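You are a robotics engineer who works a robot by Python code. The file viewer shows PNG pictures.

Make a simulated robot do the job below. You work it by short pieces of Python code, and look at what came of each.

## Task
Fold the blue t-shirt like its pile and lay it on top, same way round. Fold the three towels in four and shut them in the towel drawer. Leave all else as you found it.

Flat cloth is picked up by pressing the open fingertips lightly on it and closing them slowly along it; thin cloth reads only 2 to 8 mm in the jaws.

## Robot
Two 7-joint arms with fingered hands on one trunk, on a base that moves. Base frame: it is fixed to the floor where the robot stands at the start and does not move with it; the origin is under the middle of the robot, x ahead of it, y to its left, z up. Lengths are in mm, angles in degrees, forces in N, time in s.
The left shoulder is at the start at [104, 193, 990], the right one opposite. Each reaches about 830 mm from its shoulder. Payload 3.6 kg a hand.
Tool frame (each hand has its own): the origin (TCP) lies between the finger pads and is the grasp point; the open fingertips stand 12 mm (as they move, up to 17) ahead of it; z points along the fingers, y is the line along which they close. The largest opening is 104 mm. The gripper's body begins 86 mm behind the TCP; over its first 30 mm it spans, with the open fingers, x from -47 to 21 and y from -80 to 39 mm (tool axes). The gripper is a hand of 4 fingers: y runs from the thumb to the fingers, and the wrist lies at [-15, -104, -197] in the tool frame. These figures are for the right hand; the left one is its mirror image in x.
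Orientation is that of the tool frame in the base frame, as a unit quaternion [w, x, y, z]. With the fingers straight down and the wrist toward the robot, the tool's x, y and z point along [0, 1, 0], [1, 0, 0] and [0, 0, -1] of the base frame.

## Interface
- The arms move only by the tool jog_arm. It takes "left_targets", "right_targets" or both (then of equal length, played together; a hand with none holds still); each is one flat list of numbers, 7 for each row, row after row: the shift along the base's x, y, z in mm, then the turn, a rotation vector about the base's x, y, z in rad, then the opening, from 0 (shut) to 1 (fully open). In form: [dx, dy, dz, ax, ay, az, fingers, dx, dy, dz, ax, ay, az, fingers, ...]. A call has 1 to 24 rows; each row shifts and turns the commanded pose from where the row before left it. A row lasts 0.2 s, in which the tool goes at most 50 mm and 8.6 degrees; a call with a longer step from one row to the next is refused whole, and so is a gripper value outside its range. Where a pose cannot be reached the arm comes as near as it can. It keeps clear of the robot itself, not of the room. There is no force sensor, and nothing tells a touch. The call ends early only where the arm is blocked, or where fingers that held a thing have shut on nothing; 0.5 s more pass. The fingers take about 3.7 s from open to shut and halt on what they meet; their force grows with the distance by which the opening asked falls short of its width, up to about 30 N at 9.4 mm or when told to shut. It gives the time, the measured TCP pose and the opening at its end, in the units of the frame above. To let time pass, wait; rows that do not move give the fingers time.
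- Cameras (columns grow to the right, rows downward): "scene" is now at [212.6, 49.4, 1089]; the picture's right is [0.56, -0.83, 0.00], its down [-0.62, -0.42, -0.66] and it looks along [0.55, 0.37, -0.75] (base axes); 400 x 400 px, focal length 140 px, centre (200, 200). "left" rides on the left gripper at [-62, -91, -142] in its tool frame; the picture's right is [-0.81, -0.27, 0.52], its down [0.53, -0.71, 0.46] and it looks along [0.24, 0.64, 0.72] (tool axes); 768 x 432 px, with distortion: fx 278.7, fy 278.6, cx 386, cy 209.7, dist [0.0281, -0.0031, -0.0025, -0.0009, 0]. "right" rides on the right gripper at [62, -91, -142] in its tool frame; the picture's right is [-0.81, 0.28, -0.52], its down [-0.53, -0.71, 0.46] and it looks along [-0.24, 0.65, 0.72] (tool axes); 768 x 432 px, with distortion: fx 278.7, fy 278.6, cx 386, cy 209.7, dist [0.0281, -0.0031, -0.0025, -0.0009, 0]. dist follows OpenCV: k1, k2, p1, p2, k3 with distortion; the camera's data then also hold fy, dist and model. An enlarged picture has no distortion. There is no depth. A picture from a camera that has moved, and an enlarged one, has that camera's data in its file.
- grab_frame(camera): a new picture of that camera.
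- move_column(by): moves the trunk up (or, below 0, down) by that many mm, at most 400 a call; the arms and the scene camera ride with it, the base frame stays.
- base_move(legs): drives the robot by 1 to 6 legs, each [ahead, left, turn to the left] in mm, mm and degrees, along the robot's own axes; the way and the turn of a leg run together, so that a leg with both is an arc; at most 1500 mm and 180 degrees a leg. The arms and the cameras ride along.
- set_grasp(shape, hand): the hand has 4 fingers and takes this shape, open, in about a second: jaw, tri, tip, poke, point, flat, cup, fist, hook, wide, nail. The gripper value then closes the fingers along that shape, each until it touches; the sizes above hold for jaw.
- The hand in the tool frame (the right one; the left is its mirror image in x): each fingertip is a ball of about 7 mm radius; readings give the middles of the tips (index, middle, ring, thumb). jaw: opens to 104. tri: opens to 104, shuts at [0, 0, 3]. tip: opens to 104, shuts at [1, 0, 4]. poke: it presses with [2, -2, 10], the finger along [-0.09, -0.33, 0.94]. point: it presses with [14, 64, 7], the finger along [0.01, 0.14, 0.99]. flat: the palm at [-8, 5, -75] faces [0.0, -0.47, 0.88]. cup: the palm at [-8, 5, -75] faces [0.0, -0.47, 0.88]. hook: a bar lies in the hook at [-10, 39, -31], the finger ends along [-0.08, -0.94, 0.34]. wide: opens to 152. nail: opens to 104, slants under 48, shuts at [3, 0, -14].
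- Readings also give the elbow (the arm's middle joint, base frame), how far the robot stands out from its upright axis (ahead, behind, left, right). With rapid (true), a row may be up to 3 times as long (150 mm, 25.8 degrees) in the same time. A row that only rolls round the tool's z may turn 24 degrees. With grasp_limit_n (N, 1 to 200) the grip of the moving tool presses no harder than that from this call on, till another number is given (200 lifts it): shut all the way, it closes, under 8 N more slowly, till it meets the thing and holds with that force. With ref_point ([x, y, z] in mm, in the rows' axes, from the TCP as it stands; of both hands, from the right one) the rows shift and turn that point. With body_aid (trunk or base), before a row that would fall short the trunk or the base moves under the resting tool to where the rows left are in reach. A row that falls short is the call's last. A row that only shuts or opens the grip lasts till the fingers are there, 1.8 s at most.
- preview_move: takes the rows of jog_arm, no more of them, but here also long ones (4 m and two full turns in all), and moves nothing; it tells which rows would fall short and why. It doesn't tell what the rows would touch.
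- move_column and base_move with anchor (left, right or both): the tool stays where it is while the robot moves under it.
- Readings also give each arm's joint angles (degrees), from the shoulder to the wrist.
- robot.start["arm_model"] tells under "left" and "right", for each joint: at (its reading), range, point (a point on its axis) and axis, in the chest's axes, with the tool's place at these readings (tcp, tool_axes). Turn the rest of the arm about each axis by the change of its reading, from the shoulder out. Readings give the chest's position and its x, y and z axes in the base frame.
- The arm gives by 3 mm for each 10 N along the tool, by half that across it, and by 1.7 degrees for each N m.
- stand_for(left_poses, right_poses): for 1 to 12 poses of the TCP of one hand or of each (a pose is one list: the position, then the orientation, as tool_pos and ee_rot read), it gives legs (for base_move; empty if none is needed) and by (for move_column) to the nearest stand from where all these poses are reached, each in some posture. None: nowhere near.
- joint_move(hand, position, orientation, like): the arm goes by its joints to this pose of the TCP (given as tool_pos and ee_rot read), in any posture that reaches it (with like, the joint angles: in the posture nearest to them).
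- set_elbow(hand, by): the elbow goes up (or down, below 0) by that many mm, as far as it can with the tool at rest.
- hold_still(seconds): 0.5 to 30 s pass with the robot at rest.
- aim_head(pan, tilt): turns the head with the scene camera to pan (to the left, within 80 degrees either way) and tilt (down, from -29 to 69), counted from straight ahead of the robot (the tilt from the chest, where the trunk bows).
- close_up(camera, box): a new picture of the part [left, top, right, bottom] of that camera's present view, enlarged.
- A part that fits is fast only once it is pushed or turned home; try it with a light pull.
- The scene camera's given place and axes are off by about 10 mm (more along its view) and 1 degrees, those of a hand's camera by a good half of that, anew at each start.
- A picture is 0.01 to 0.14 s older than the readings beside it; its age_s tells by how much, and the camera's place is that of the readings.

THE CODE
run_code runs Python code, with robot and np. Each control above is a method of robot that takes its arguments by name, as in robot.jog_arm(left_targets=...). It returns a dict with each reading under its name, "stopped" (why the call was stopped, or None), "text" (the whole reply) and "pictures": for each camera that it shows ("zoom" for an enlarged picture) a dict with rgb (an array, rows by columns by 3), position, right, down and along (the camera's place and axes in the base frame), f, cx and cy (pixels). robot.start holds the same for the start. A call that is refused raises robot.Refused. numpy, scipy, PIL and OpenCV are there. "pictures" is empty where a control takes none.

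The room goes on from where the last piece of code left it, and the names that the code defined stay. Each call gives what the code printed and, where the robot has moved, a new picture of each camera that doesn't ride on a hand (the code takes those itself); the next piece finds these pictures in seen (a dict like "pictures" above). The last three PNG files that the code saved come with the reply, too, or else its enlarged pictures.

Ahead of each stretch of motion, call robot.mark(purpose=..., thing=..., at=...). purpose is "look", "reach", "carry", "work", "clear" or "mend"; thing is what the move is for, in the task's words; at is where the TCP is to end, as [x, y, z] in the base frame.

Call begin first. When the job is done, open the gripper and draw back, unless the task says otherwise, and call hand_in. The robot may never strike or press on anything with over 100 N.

Request:
begin()

```text
The code runs in /workdir/runs/start0.
time: 0.0
left_tool_pos: [394.4, 353.1, 832.9]
left_ee_rot: [-0.001, 0.708, 0.707, 0.0]
left_gripper_width: 103.8
left_shape: jaw
left_fingertips: [[-6.5, 57.5, 3.2], [10.2, 59.1, 4.2], [27.7, 59.5, 0.1], [-0.3, -58.8, 1.9]]
left_joint angles: [22.3, 60.8, 44.4, 140.4, 69.8, -95.5, 27.0]
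left_elbow: [86.0, 475.0, 855.0]
right_tool_pos: [594.0, -115.4, 834.1]
right_ee_rot: [0.0, 0.707, 0.707, 0.001]
right_gripper_width: 103.8
right_shape: jaw
right_fingertips: [[6.1, 57.9, 4.1], [-11.6, 58.6, 2.6], [-28.0, 59.3, 0.0], [0.1, -59.2, 1.9]]
right_joint angles: [86.8, 12.6, -22.2, 109.9, 17.5, -114.8, 27.7]
right_elbow: [351.0, -250.0, 806.0]
trunk travel left (down, up): [-218.0, 318.0]
robot x, y, heading: [2.9, -1.4, -0.2]
stands out: [670.0, 300.0, 550.0, 310.0]
chest position: [87.9, 0.0, 1002.5]
chest axes: [[0.7831, 0.0, -0.6219], [0.0, 1.0, 0.0], [0.6219, 0.0, 0.7831]]
head pan, tilt: [34.0, 48.6]
at 0 s; pictures: scene
```

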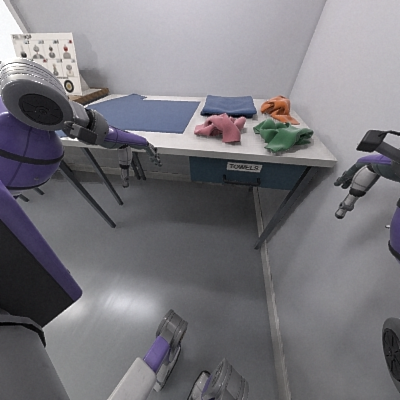

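```python
import numpy as np, cv2, json
from PIL import Image
print(robot.start.keys())
for k,v in robot.start.items():
    if k not in('pictures','text'): print(k, v)
p=robot.start['pictures']['scene']
print({k:v for k,v in p.items() if k!='rgb'})
a=robot.close_up(camera='scene',box=[60,50,340,210])
b=robot.close_up(camera='scene',box=[180,80,330,200])
print({k:v for k,v in a['pictures']['zoom'].items() if k!='rgb'}, a['pictures']['zoom']['rgb'].shape)
```

```text
dict_keys(['stopped', 'text', 'time', 'left_tool_pos', 'left_ee_rot', 'left_gripper_width', 'left_shape', 'left_fingertips', 'left_joint angles', 'left_elbow', 'right_tool_pos', 'right_ee_rot', 'right_gripper_width', 'right_shape', 'right_fingertips', 'right_joint angles', 'right_elbow', 'trunk travel left (down, up)', 'robot x, y, heading', 'stands out', 'chest position', 'chest axes', 'head pan, tilt', 'pictures', 'arm_model'])
stopped None
time 0.0
left_tool_pos [394.4, 353.1, 832.9]
left_ee_rot [-0.001, 0.708, 0.707, 0.0]
left_gripper_width 103.8
left_shape jaw
left_fingertips [[-6.5, 57.5, 3.2], [10.2, 59.1, 4.2], [27.7, 59.5, 0.1], [-0.3, -58.8, 1.9]]
left_joint angles [22.3, 60.8, 44.4, 140.4, 69.8, -95.5, 27.0]
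left_elbow [86.0, 475.0, 855.0]
right_tool_pos [594.0, -115.4, 834.1]
right_ee_rot [0.0, 0.707, 0.707, 0.001]
right_gripper_width 103.8
right_shape jaw
right_fingertips [[6.1, 57.9, 4.1], [-11.6, 58.6, 2.6], [-28.0, 59.3, 0.0], [0.1, -59.2, 1.9]]
right_joint angles [86.8, 12.6, -22.2, 109.9, 17.5, -114.8, 27.7]
right_elbow [351.0, -250.0, 806.0]
trunk travel left (down, up) [-218.0, 318.0]
robot x, y, heading [2.9, -1.4, -0.2]
stands out [670.0, 300.0, 550.0, 310.0]
chest position [87.9, 0.0, 1002.5]
chest axes [[0.7831, 0.0, -0.6219], [0.0, 1.0, 0.0], [0.6219, 0.0, 0.7831]]
head pan, tilt [34.0, 48.6]
arm_model {'left': {'at': [22.29, 60.77, 44.44, 140.38, 69.75, -95.5, 27.03], 'range': [[-66.0, 170.0], [-23.0, 147.0], [-147.0, 147.0], [2.0, 144.0], [-164.0, 164.0], [-115.0, 115.0], [-172.0, 172.0]], 'point': [[20.0, 124.6, 0.0], [20.0, 192.6, 0.0], [37.3, 274.3, -42.3], [90.3, 474.8, -116.6], [115.4, 456.9, -25.0], [141.1, 367.9, 147.6], [194.3, 368.0, 133.7]], 'axis': [[0.0, -1.0, 0.0], [0.9253, 0.0, 0.3792], [-0.1852, -0.8727, 0.4519], [0.8841, -0.3487, -0.311], [-0.1309, 0.4542, -0.8812], [-0.1148, -0.8898, -0.4416], [-0.9677, -0.0003, 0.2523]], 'slides': [False, False, False, False, False, False, False], 'tcp': [345.4, 353.1, 57.8], 'tool_axes': [[0.0002, 1.0, 0.002], [0.7838, -0.0014, 0.621], [0.621, 0.0015, -0.7838]]}, 'right': {'at': [86.83, 12.57, -22.23, 109.94, 17.47, -114.82, 27.69], 'range': [[-66.0, 170.0], [-23.0, 147.0], [-147.0, 147.0], [2.0, 144.0], [-164.0, 164.0], [-115.0, 115.0], [-172.0, 172.0]], 'point': [[20.0, -124.6, 0.0], [20.0, -192.6, 0.0], [111.2, -213.0, -5.1], [328.0, -249.7, 10.0], [336.9, -213.2, 99.0], [296.4, -130.7, 271.9], [349.6, -130.6, 258.2]], 'axis': [[0.0, -1.0, 0.0], [-0.0554, 0.0, -0.9985], [0.9745, -0.2176, -0.054], [-0.1801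, -0.9035, 0.3889], [-0.207, 0.4213, 0.883], [0.1168, -0.8854, 0.4498], [0.9685, 0.0013, -0.249]], 'slides': [False, False, False, False, False, False, False], 'tcp': [501.0, -115.4, 182.9], 'tool_axes': [[-0.0012, 1.0, 0.0002], [0.7817, 0.0008, 0.6236], [0.6236, 0.0009, -0.7817]]}}
{'position': array([ 212.6,   49.4, 1089. ]), 'right': array([ 0.5597, -0.8287,  0.    ]), 'down': array([-0.622 , -0.4201, -0.6608]), 'along': array([ 0.5476,  0.3699, -0.7505]), 'f': 139.9, 'cx': 200.0, 'cy': 200.0, 'age_s': 0.04}
{'position': array([ 212.6,   49.4, 1089. ]), 'right': array([ 0.5597, -0.8287,  0.    ]), 'down': array([-0.622 , -0.4201, -0.6608]), 'along': array([ 0.5476,  0.3699, -0.7505]), 'f': 199.8, 'cx': 200.0, 'cy': 285.7, 'age_s': 0.04} (400, 400, 3)
at 0 s; pictures: 002_zoom.png, 003_zoom.png
```

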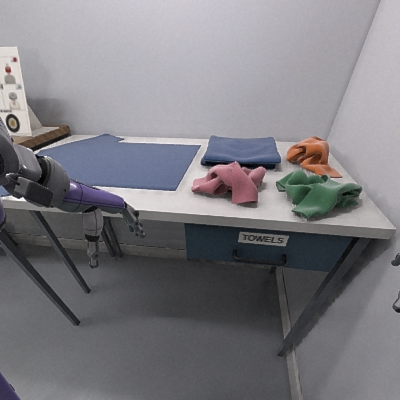

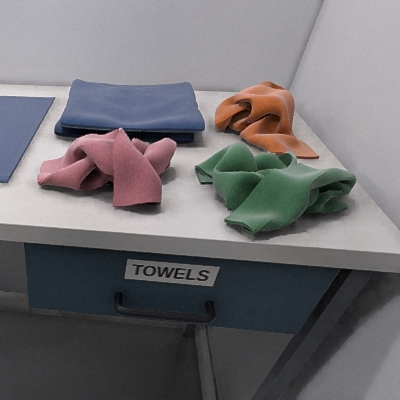

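```python
import os
def save(p,name,scale=1):
    im=Image.fromarray(p['rgb'] if isinstance(p,dict) else p)
    if scale!=1: im=im.resize((int(im.width*scale),int(im.height*scale)),Image.LANCZOS)
    im.save(name)
L0=robot.grab_frame(camera='left'); R0=robot.grab_frame(camera='right')
print(L0['pictures'].keys(), {k:v for k,v in L0['pictures']['left'].items() if k!='rgb'})
print({k:v for k,v in R0['pictures']['right'].items() if k!='rgb'})
save(L0['pictures']['left'],'l.png',1.5); save(R0['pictures']['right'],'r.png',1.5)
S0=robot.grab_frame(camera='scene')['pictures']['scene']
save(S0,'s.png',2.5)
print(os.listdir('.'))
```

```text
dict_keys(['left']) {'position': array([302.9, 290.6, 975. ]), 'right': array([-0.2773, -0.8088, -0.5186]), 'down': array([-0.7121,  0.5354, -0.4543]), 'along': array([ 0.645 ,  0.2433, -0.7244]), 'f': 278.7, 'cx': 386.0, 'cy': 209.7, 'fy': 278.6, 'dist': array([ 0.0281, -0.0031, -0.0025, -0.0009,  0.    ]), 'model': 'radial', 'age_s': 0.037}
{'position': array([503.4, -53. , 975.9]), 'right': array([ 0.2733, -0.811 ,  0.5173]), 'down': array([-0.7119, -0.5322, -0.4581]), 'along': array([ 0.6468, -0.243 , -0.7229]), 'f': 278.7, 'cx': 386.0, 'cy': 209.7, 'fy': 278.6, 'dist': array([ 0.0281, -0.0031, -0.0025, -0.0009,  0.    ]), 'model': 'radial', 'age_s': 0.029}
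['now.json', '.link', 'r.png', '.new', '.mark', 's.png', '.shown', 'l.png', 'printed.txt', 'pics']
at 0 s; pictures: l.png, r.png, s.png
```

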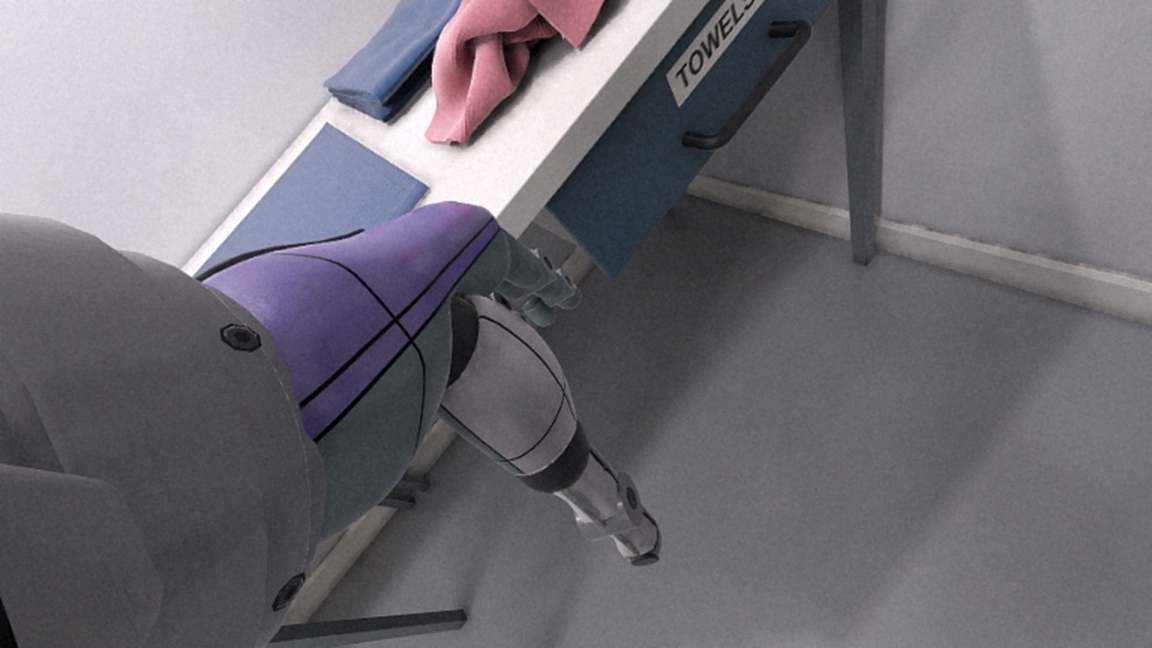

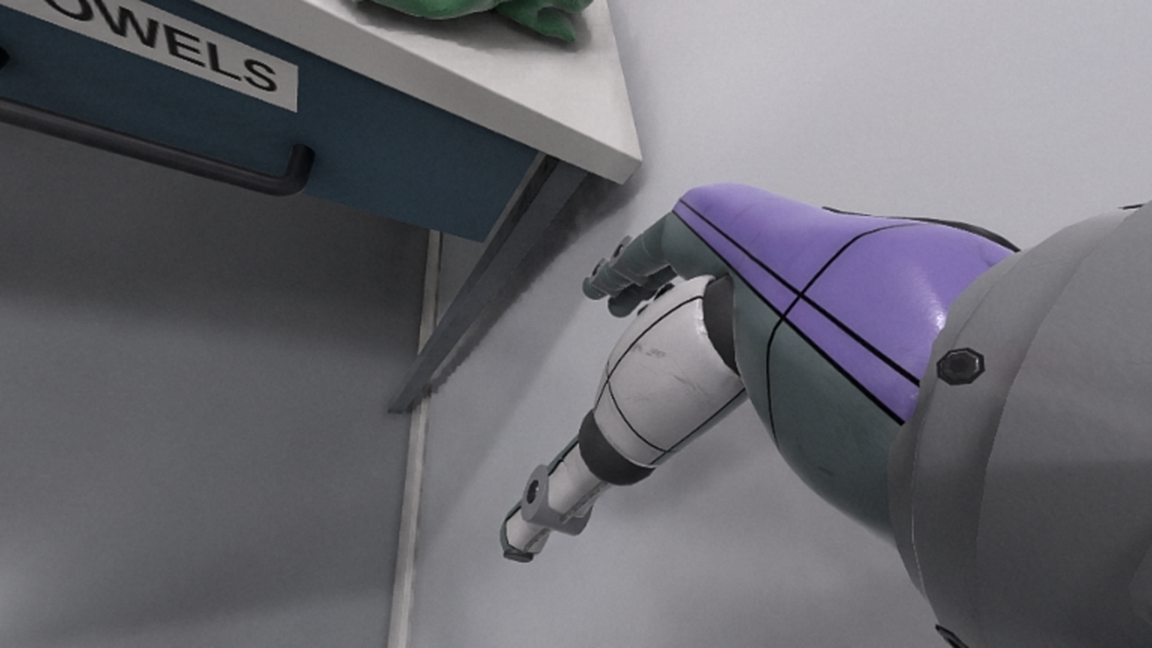

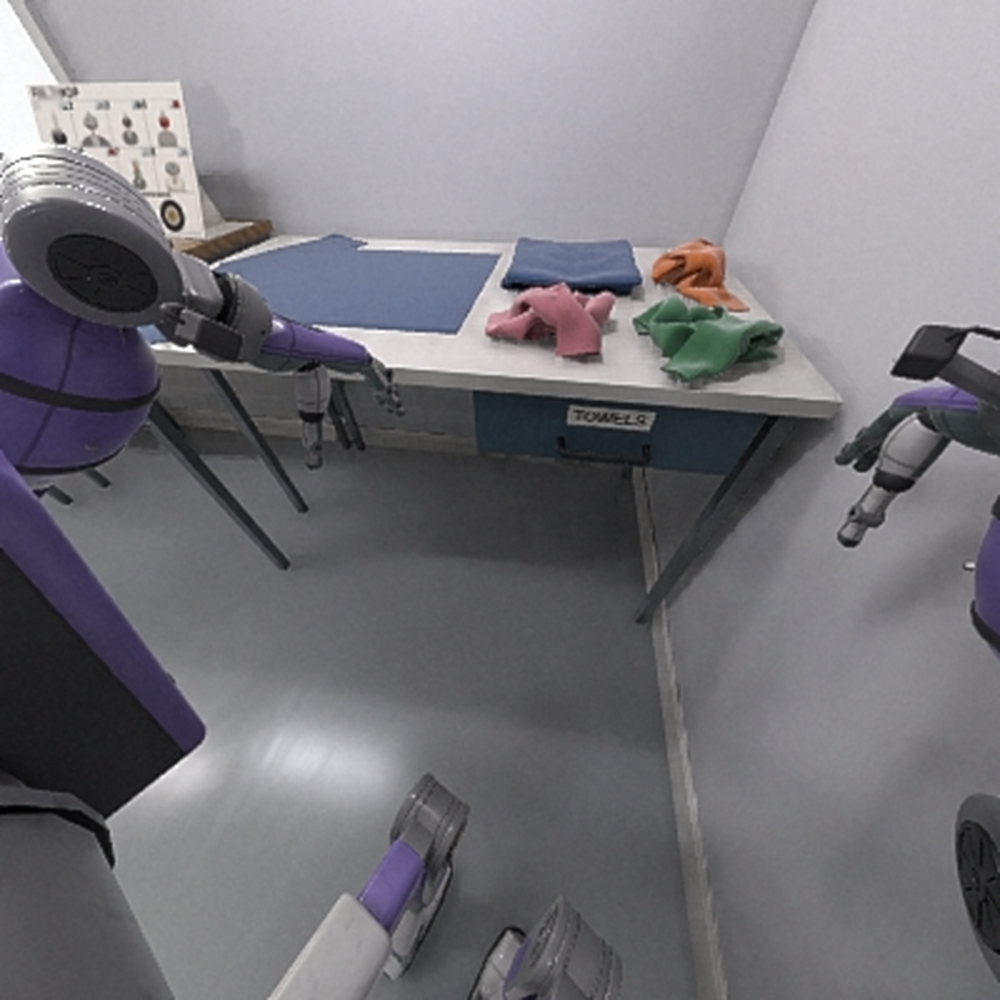

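```python
def ray(p,u,v):
    fy=p.get('fy',p['f'])
    if 'dist' in p and p['dist'] is not None:
        K=np.array([[p['f'],0,p['cx']],[0,fy,p['cy']],[0,0,1.]])
        x,y=cv2.undistortPoints(np.array([[[u,v]]],float),K,np.array(p['dist'],float))[0,0]
    else:
        x=(u-p['cx'])/p['f']; y=(v-p['cy'])/fy
    d=np.array(p['along'])+x*np.array(p['right'])+y*np.array(p['down'])
    return np.array(p['position'],float), d/np.linalg.norm(d)
def hit(p,u,v,z):
    o,d=ray(p,u,v); return o+d*(z-o[2])/d[2]
def tri(*obs):
    A=np.zeros((3,3));b=np.zeros(3);R=[]
    for p,u,v in obs:
        o,d=ray(p,u,v);M=np.eye(3)-np.outer(d,d);A+=M;b+=M@o;R.append((o,M))
    X=np.linalg.solve(A,b)
    return X.round(1),[round(float(np.linalg.norm(M@(X-o))),1) for o,M in R]
def proj(p,X):
    X=np.atleast_2d(X)-np.array(p['position'])
    c=np.stack([X@np.array(p['right']),X@np.array(p['down']),X@np.array(p['along'])],1)
    x=c[:,0]/c[:,2];y=c[:,1]/c[:,2]
    if 'dist' in p and p['dist'] is not None:
        k1,k2,p1,p2,k3=p['dist'];r2=x*x+y*y;g=1+k1*r2+k2*r2**2+k3*r2**3
        x,y=x*g+2*p1*x*y+p2*(r2+2*x*x),y*g+p1*(r2+2*y*y)+2*p2*x*y
    return np.stack([x*p['f']+p['cx'],y*p.get('fy',p['f'])+p['cy']],1)
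Lp=L0['pictures']['left'];Rp=R0['pictures']['right']
print('corner',tri((S0,839/2.5,401/2.5),(Rp,641/1.5,160/1.5)))
print('leg foot',tri((S0,641/2.5,623/2.5),(Rp,395/1.5,412/1.5),(Lp,860/1.5,263/1.5)))
print('shirt near hem',tri((S0,457/2.5,332/2.5),(Lp,430/1.5,187/1.5)))
print('shirt far hem',tri((S0,501/2.5,254/2.5),(Lp,327/1.5,123/1.5)))
print('label BR',tri((S0,650/2.5,430/2.5),(Rp,297/1.5,112/1.5)))
print('label BL',tri((S0,569/2.5,424/2.5),(Lp,679/1.5,107/1.5)))
print('drawer BL',tri((S0,479/2.5,452/2.5),(Lp,611/1.5,278/1.5)))
print('handle R',tri((S0,647/2.5,462/2.5),(Rp,292/1.5,186/1.5),(Lp,803/1.5,31/1.5)))
print('handle L',tri((S0,560/2.5,452/2.5),(Lp,716/1.5,142/1.5)))
for q in [(641,623),(289,568),(303,511),(665,700),(710,990)]:
    print(q,hit(S0,q[0]/2.5,q[1]/2.5,0).round())
```

```text
corner (array([ 868.4, -115.4,  794.5]), [2.9, 2.9])
leg foot (array([850.9, -71.1, -41. ]), [8.2, 6.5, 1.9])
shirt near hem (array([643. , 422.2, 840.3]), [8.3, 8.3])
shirt far hem (array([1058.2,  615.2,  838.1]), [6.5, 6.5])
label BR (array([736.4, 105.2, 732.1]), [1.7, 1.7])
label BL (array([648.2, 213.4, 749.1]), [5.2, 5.2])
drawer BL (array([584.3, 345.8, 678.8]), [0.7, 0.7])
handle R (array([693.8,  82.1, 703.2]), [5.6, 5.9, 8.3])
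handle L (array([609.1, 205.4, 724.4]), [4.2, 4.2])
(641, 623) [827. -75.   0.]
(289, 568) [ 323. 1026.    0.]
(303, 511) [ 513. 1212.    0.]
(665, 700) [ 653. -203.    0.]
(710, 990) [ 221. -416.    0.]
at 0 s; pictures: none, as the robot has not moved
```

```python
for z in (790,810,830):
    print(z)
    for n,q in dict(fr=(839,401),f2=(400,367),f3=(160,346),br=(722,248),b2=(280,237),hemN=(457,332),hemF=(501,254),sl=(335,235),sl2=(364,243),arm=(354,250)).items():
        print('  ',n,hit(S0,q[0]/2.5,q[1]/2.5,z).round())
def zoom(cam,box,name=None,scale=2):
    z=robot.close_up(camera=cam,box=[float(b) for b in box])['pictures']['zoom']
    if name: save(z,name,scale)
    return z
z1=zoom('scene',[195,75,265,145],'a.png',2.5)
z2=zoom('scene',[70,60,170,160],'b.png',2.5)
z3=zoom('left',[180,0,380,112],'c.png',1.5)
```

```text
790
   fr [ 884. -117.  790.]
   f2 [586. 509. 790.]
   f3 [393. 935. 790.]
   br [1685.  209.  790.]
   b2 [ 995. 1473.  790.]
   hemN [749. 514. 790.]
   hemF [1245.  743.  790.]
   sl [1116. 1341.  790.]
   sl2 [1101. 1179.  790.]
   arm [1028. 1142.  790.]
810
   fr [ 840. -106.  810.]
   f2 [561. 478. 810.]
   f3 [381. 875. 810.]
   br [1586.  198.  810.]
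   b2 [ 942. 1377.  810.]
   hemN [714. 483. 810.]
   hemF [1176.  697.  810.]
   sl [1056. 1255.  810.]
   sl2 [1041. 1103.  810.]
   arm [ 973. 1069.  810.]
830
   fr [795. -95. 830.]
   f2 [536. 447. 830.]
   f3 [369. 816. 830.]
   br [1488.  188.  830.]
   b2 [ 890. 1282.  830.]
   hemN [678. 452. 830.]
   hemF [1107.  650.  830.]
   sl [ 995. 1168.  830.]
   sl2 [ 982. 1028.  830.]
   arm [919. 996. 830.]
at 0 s; pictures: a.png, b.png, c.png
```

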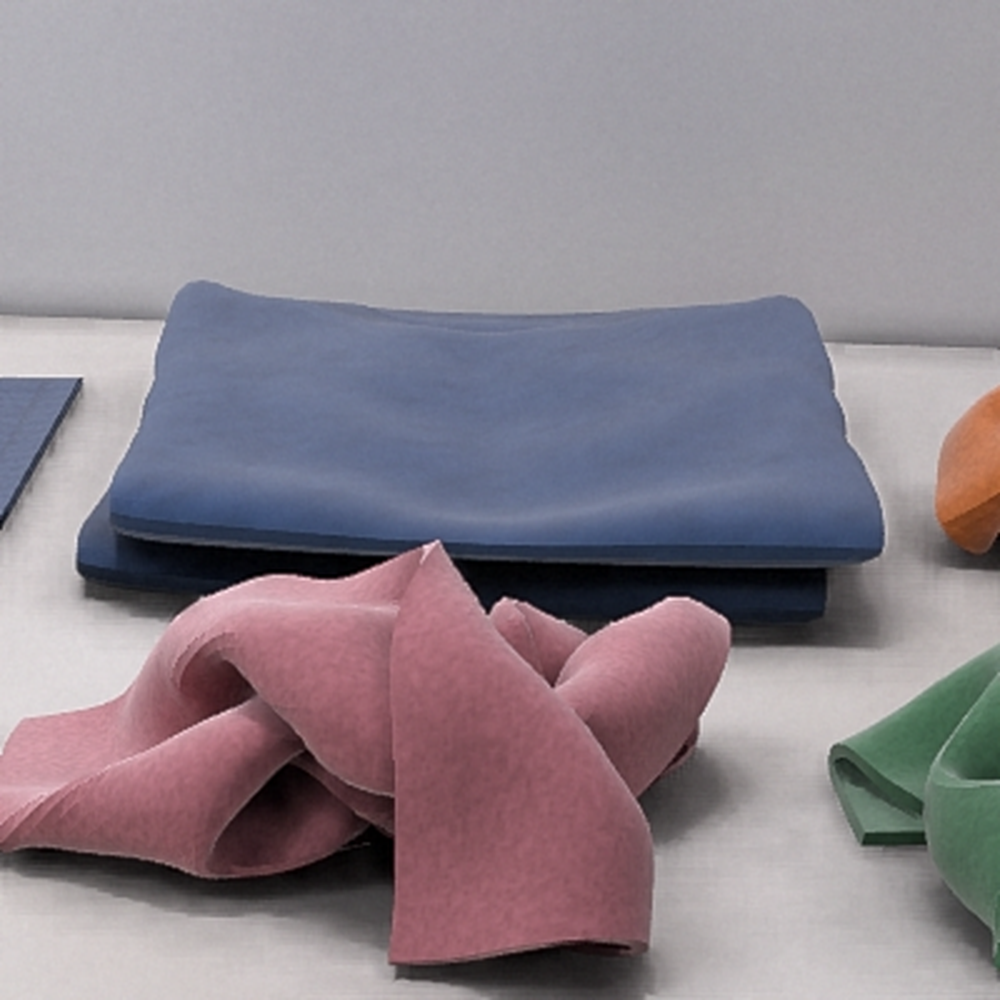

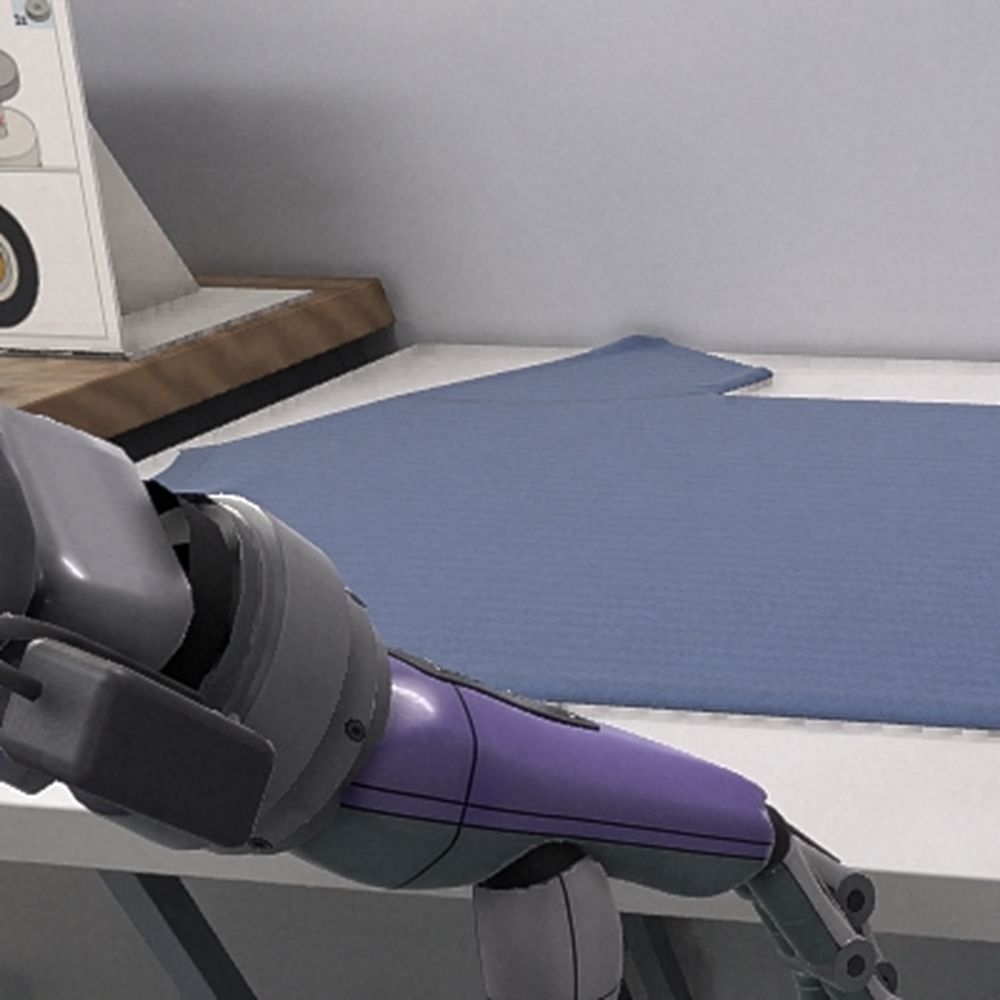

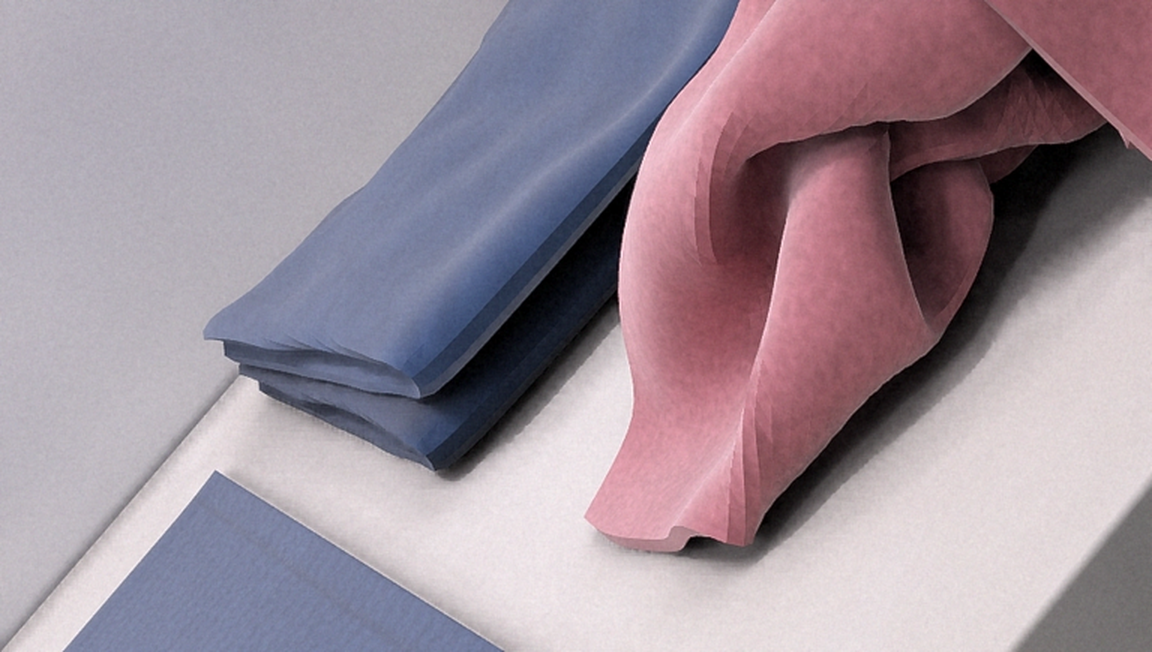

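```python
robot.mark(purpose='look',thing='blue t-shirt and its pile',at=[394,353,1133])
r=robot.move_column(by=300)
print(r['text'])
```

```text
time: 4.2
left_tool_pos: [394.1, 353.2, 1130.9]
left_ee_rot: [-0.004, 0.708, 0.706, -0.002]
left_gripper_width: 103.8
left_shape: jaw
left_fingertips: [[-6.5, 57.5, 3.2], [10.2, 59.1, 4.2], [27.7, 59.5, 0.1], [-0.3, -58.8, 1.9]]
left_joint angles: [19.0, 70.3, 11.5, 126.0, 65.0, -85.6, 29.8]
left_elbow: [61.0, 488.0, 1201.0]
right_tool_pos: [593.7, -115.1, 1132.1]
right_ee_rot: [-0.002, 0.706, 0.708, -0.001]
right_gripper_width: 103.8
right_shape: jaw
right_fingertips: [[6.1, 57.9, 4.1], [-11.6, 58.6, 2.6], [-28.0, 59.3, 0.0], [0.1, -59.2, 1.9]]
right_joint angles: [66.7, 7.6, -20.4, 87.0, 13.6, -101.7, 20.2]
right_elbow: [290.1, -224.0, 1142.0]
trunk travel left (down, up): [-518.0, 18.0]
robot x, y, heading: [2.9, -1.4, -0.2]
stands out: [670.0, 260.0, 560.0, 290.0]
chest position: [-0.1, 0.0, 1300.3]
chest axes: [[0.9802, 0.0, -0.198], [0.0, 1.0, 0.0], [0.198, 0.0, 0.9802]]
head pan, tilt: [34.0, 48.6]
at 4 s; pictures: scene
```

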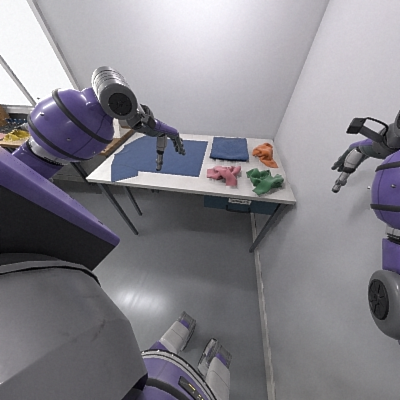

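```python
S1=seen['scene']; print({k:v for k,v in S1.items() if k!='rgb'})
Z1=zoom('scene',[80,110,210,240],'a.png',2.5)
Z2=zoom('scene',[195,120,305,230],'b.png',2.5)
L1=robot.grab_frame(camera='left')['pictures']['left']; R1=robot.grab_frame(camera='right')['pictures']['right']
im=np.vstack([L1['rgb'],R1['rgb']]); save(im,'c.png',1.5)
```

```text
{'position': array([  96.7,   49.4, 1405. ]), 'right': array([ 5.597e-01, -8.287e-01, -1.000e-04]), 'down': array([-0.6221, -0.42  , -0.6607]), 'along': array([ 0.5475,  0.3698, -0.7506]), 'f': 139.9, 'cx': 200.0, 'cy': 200.0, 'age_s': 0.04}
at 4 s; pictures: a.png, b.png, c.png
```

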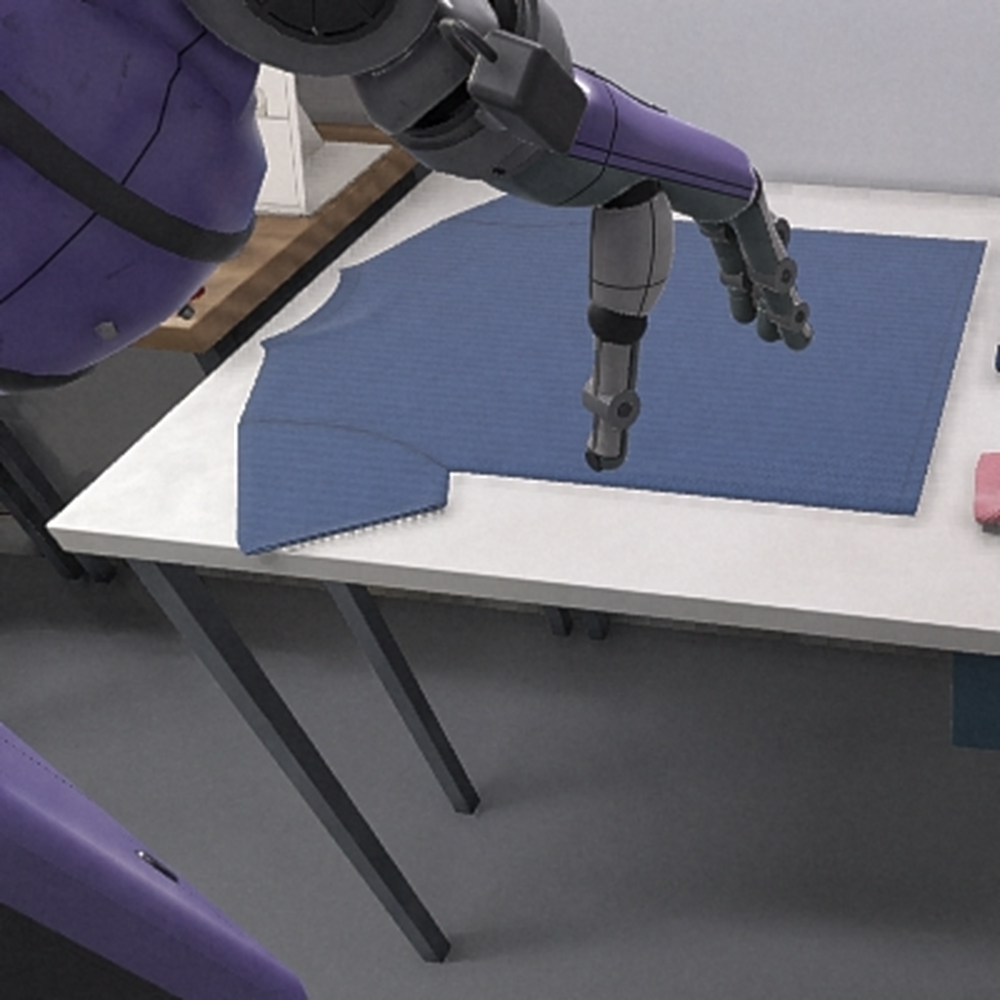

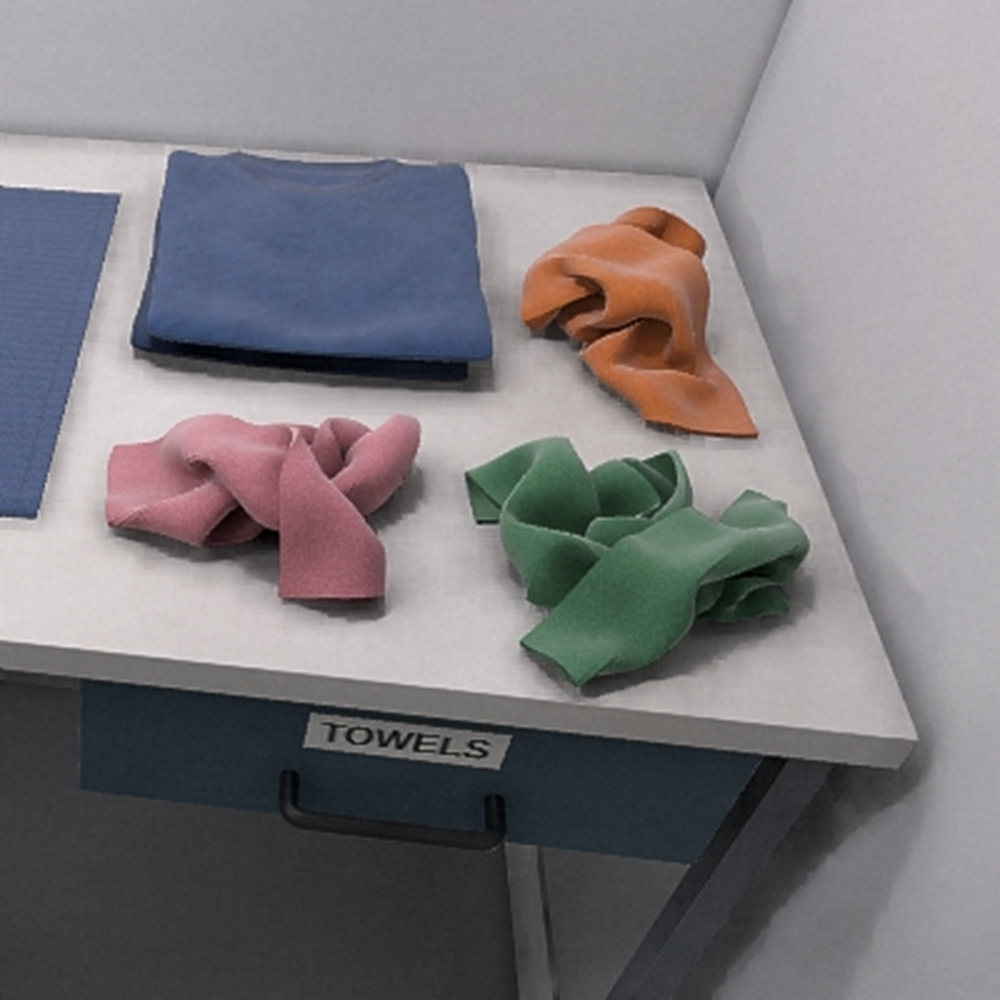

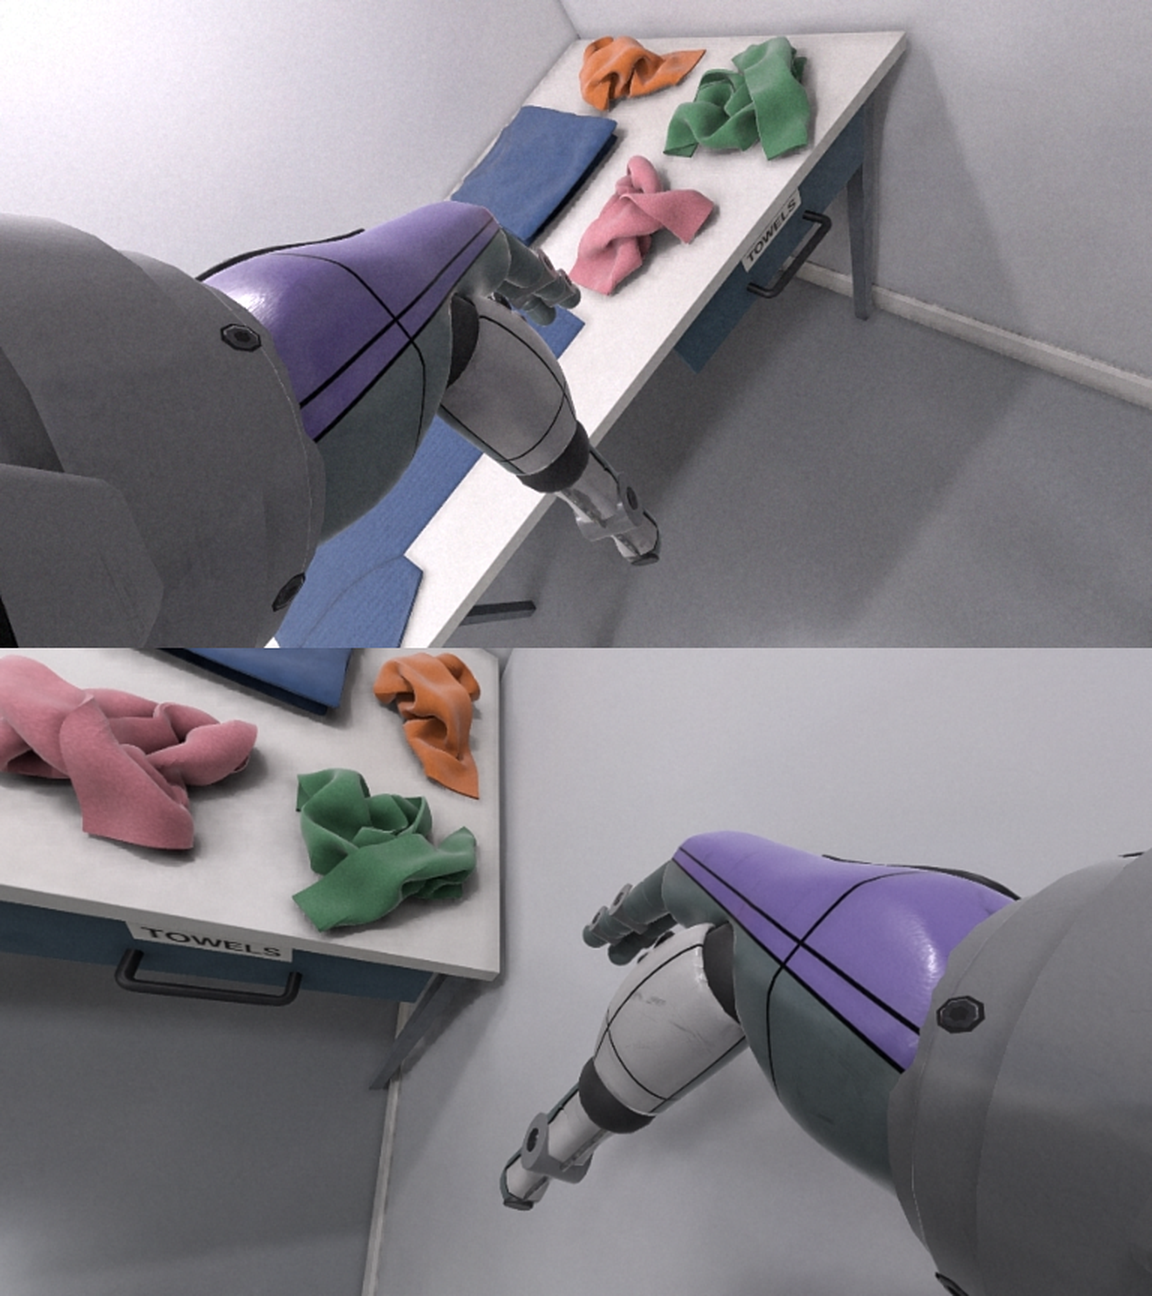

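```python
from scipy.spatial.transform import Rotation as Rot
from scipy.optimize import least_squares
def Rq(q): return Rot.from_quat([q[1],q[2],q[3],q[0]]).as_matrix()
def tips(r,h): return np.array(r[h+'_tool_pos'])+np.array(r[h+'_fingertips'])@Rq(r[h+'_ee_rot']).T
CAL={'scene':np.zeros(6),'left':np.zeros(6),'right':np.zeros(6)}
def corr(p,cam,c=None):
    c=CAL[cam] if c is None else c
    M=np.stack([p['right'],p['down'],p['along']],1)
    U,_,Vt=np.linalg.svd(M);M=U@Vt
    M2=M@Rot.from_rotvec(np.radians(c[:3])).as_matrix()
    q=dict(p);q['position']=np.array(p['position'])+M@c[3:];q['right'],q['down'],q['along']=M2.T
    return q
OBS=[]
def ob(name,cam,p,U,V,s): OBS.append((name,cam,{k:v for k,v in p.items() if k!='rgb'},U/s,V/s))
for n,l in {
 'TFR':[('scene',S0,839,401,2.5),('scene',Z2,917,740,2.5),('right',Rp,641,160,1.5),('left',L1,905,31,1.5),('right',R1,499,973-648,1.5)],
 'TBR':[('scene',Z2,703,179,2.5),('left',L1,578,38,1.5)],
 'hemN':[('scene',S0,457,332,2.5),('left',Lp,430,187,1.5),('scene',Z1,916,514,2.5),('scene',Z2,38,517,2.5),('left',L1,584,323,1.5)],
 'hemF':[('scene',z1,82,378,2.5),('left',z3,216,470,1.5),('scene',Z1,986,241,2.5),('scene',Z2,120,194,2.5)],
 'or':[('scene',Z2,757,436,2.5),('left',L1,706,50,1.5),('right',R1,478,798-648,1.5)],
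 'pk':[('scene',z1,390,963,2.5),('scene',Z2,279,597,2.5),('left',L1,689,244,1.5),('right',R1,83,830-648,1.5),('left',Lp,579,48,1.5)],
 'gr':[('scene',Z2,521,644,2.5),('left',L1,769,160,1.5),('right',R1,292,897-648,1.5)],
 'lBL':[('scene',Z2,302,745,2.5),('left',L1,746,272,1.5),('right',R1,137,938-648,1.5),('left',Lp,679,107,1.5)],
 'lBR':[('scene',Z2,500,770,2.5),('right',R1,292,962-648,1.5),('right',Rp,297,112,1.5)],
 'dBL':[('scene',Z2,79,788,2.5),('left',Lp,611,278,1.5),('left',L1,697,374,1.5),('scene',S0,479,452,2.5)],
 'pitN':[('scene',Z1,449,472,2.5),('left',L1,404,555,1.5)],
 'thL':[('scene',Z1,604,454,2.5)],
 }.items():
    for o in l: ob(n,*o)
KNOWN={'thL':(tips(r,'left')[3],2.5)}
PLANE=['TFR','TBR']; CLOTH=['hemN','hemF','pitN']
def bundle(verbose=True):
    names=sorted(set(o[0] for o in OBS))
    X0=[]
    for n in names:
        if n in KNOWN: X0.append(KNOWN[n][0])
        else: X0.append(tri(*[(o[2],o[3],o[4]) for o in OBS if o[0]==n])[0])
    cams=['scene','left','right']
    sig=np.array([[.7,.7,.7,7,7,10],[.4,.4,.4,4,4,6],[.4,.4,.4,4,4,6]])
    def f(x):
        C=x[:18].reshape(3,6);zt=x[18];X=x[19:].reshape(-1,3);res=[(C/sig).ravel()]
        for n,cam,p,u,v in OBS:
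            q=corr(p,cam,C[cams.index(cam)])
            res.append((proj(q,X[names.index(n)])[0]-[u,v])/max(0.7,p['f']*0.0015))
        for n in names:
            if n in KNOWN: res.append((X[names.index(n)]-KNOWN[n][0])/KNOWN[n][1])
            if n in PLANE: res.append([(X[names.index(n)][2]-zt)/0.5])
            if n in CLOTH: res.append([(X[names.index(n)][2]-zt-3)/1.5])
        return np.concatenate(res)
    s=least_squares(f,np.r_[np.zeros(18),810,np.ravel(X0)],loss='soft_l1')
    C=s.x[:18].reshape(3,6)
    for i,c in enumerate(cams): CAL[c]=C[i]
    P=dict(zip(names,s.x[19:].reshape(-1,3)))
    cov=np.linalg.inv(s.jac.T@s.jac)
    if verbose:
        print(C.round(2),'zt',s.x[18].round(1),'+-',np.sqrt(cov[18,18]).round(1),'rms',np.sqrt(np.mean(s.fun**2)).round(2),'max',np.abs(s.fun).max().round(1))
        for n in names: print(n,P[n].round(1))
    return P,s.x[18]
P,ZT=bundle()
z=corr(Z1,'scene')
for n,q in dict(TFL=(48,526),TBL=(432,173),slN1=(245,553),slN2=(447,505),shN=(239,425),neckN=(261,344),neckF=(339,270),shF=(452,217)).items():
    P[n]=hit(z,q[0]/2.5,q[1]/2.5,ZT+(0 if n[0]=='T' else 3));print(n,P[n].round())
d=P['TFL']-P['TFR'];print(np.degrees(np.arctan2(d[1],d[0]))-90,np.linalg.norm(d))
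d=P['TBR']-P['TFR'];print(np.degrees(np.arctan2(d[1],d[0])),np.linalg.norm(d))
```

```text
[[ 0.26 -0.31  0.23 13.91  6.95  8.03]
 [-0.28  0.26 -0.42 -9.   -2.4  -1.47]
 [-0.63 -0.   -0.19  0.29  1.86  2.85]] zt 815.2 +- 3.2 rms 0.69 max 2.8
TBR [1479.7  194.1  815.3]
TFR [ 810.9 -111.2  815.1]
dBL [609.2 355.1 656.4]
gr [751.1 114.3 821.7]
hemF [1135.6  653.2  819.3]
hemN [689.2 445.3 817.6]
lBL [673.6 213.1 732.9]
lBR [725.7  94.6 734.3]
or [1063.7   46.3  821.7]
pitN [509.1 819.5 818.3]
pk [706.1 263.5 819.8]
thL [ 334.3  353.8 1129.5]
TFL [ 275. 1047.  815.]
TBL [ 913. 1342.  815.]
slN1 [345. 872. 818.]
slN2 [478. 784. 818.]
shN [ 449. 1040.  818.]
neckN [ 545. 1150.  818.]
neckF [ 686. 1217.  818.]
shF [ 841. 1215.  818.]
24.841847192830244 1276.2113985387823
24.534081562265776 735.1539041124731
at 4 s; pictures: none, as the robot has not moved
```

```python
TH=np.radians(24.75); TO=np.array([811.,-111.,0]); RT=Rot.from_rotvec([0,0,TH]).as_matrix()
def T2B(p): return np.asarray(p,float)@RT.T+TO
def B2T(p): return (np.asarray(p,float)-TO)@RT
for n in P: print(n,B2T(P[n]).round())
def top(pics,xr,yr,z=None,res=1.0,grid=100,name=None,marks=()):
    # top view: up = +X(table), left = +Y ; pics: list of corrected pictures, later ones overwrite
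    z=ZT+3 if z is None else z
    xs=np.arange(xr[1],xr[0],-res)-res/2; ys=np.arange(yr[1],yr[0],-res)-res/2
    Y,X=np.meshgrid(ys,xs); Q=T2B(np.stack([X.ravel(),Y.ravel(),np.full(X.size,z)],1))
    out=np.zeros(X.shape+(3,),np.uint8)
    for p in pics:
        uv=(proj(p,Q)-0.5).astype(np.float32); h,w=p['rgb'].shape[:2]
        ok=((Q-p['position'])@p['along']>20)&(uv[:,0]>=0)&(uv[:,0]<w-1)&(uv[:,1]>=0)&(uv[:,1]<h-1)
        im=cv2.remap(p['rgb'],uv[:,0].reshape(X.shape),uv[:,1].reshape(X.shape),cv2.INTER_CUBIC)
        ok=ok.reshape(X.shape); out[ok]=im[ok]
    raw=out.copy()
    if grid:
        o=out.copy()
        for x in np.arange(np.ceil(xr[0]/grid)*grid,xr[1],grid):
            v=int((xr[1]-x)/res); cv2.line(o,(0,v),(o.shape[1],v),(255,255,0),1)
        for y in np.arange(np.ceil(yr[0]/grid)*grid,yr[1],grid):
            u=int((yr[1]-y)/res); cv2.line(o,(u,0),(u,o.shape[0]),(255,255,0),1)
        out=(0.3*o+0.7*out).astype(np.uint8)
        for x in np.arange(np.ceil(xr[0]/grid)*grid,xr[1],grid):
            cv2.putText(out,'%d'%x,(2,int((xr[1]-x)/res)-2),0,0.45,(255,0,0),1)
        for y in np.arange(np.ceil(yr[0]/grid)*grid,yr[1],grid):
            cv2.putText(out,'%d'%y,(int((yr[1]-y)/res)+2,12),0,0.45,(255,0,0),1)
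    for m in marks: cv2.circle(out,(int((yr[1]-m[1])/res),int((xr[1]-m[0])/res)),4,(255,0,0),1)
    if name: Image.fromarray(out).save(name)
    return raw
top([corr(S1,'scene'),corr(Z1,'scene'),corr(Z2,'scene')],(-60,800),(-50,1350),name='a.png');
zp=zoom('scene',[205,128,255,178],'b.png',2.5)
zn=zoom('scene',[100,130,145,175],'c.png',2.5)
```

```text
TBR [735.  -3. 815.]
TFR [ -0.  -0. 815.]
dBL [ 12. 508. 656.]
gr [ 40. 230. 822.]
hemF [615. 558. 819.]
hemN [122. 556. 818.]
lBL [ 11. 352. 733.]
lBR [  9. 222. 734.]
or [295.  37. 822.]
pitN [115. 971. 818.]
pk [ 62. 384. 820.]
thL [-238.  622. 1129.]
TFL [  -2. 1276.  815.]
TBL [ 701. 1277.  815.]
slN1 [ -11. 1088.  818.]
slN2 [ 72. 953. 818.]
shN [ 153. 1197.  818.]
neckN [ 286. 1257.  818.]
neckF [ 442. 1258.  818.]
shF [ 582. 1192.  818.]
at 4 s; pictures: a.png, b.png, c.png
```

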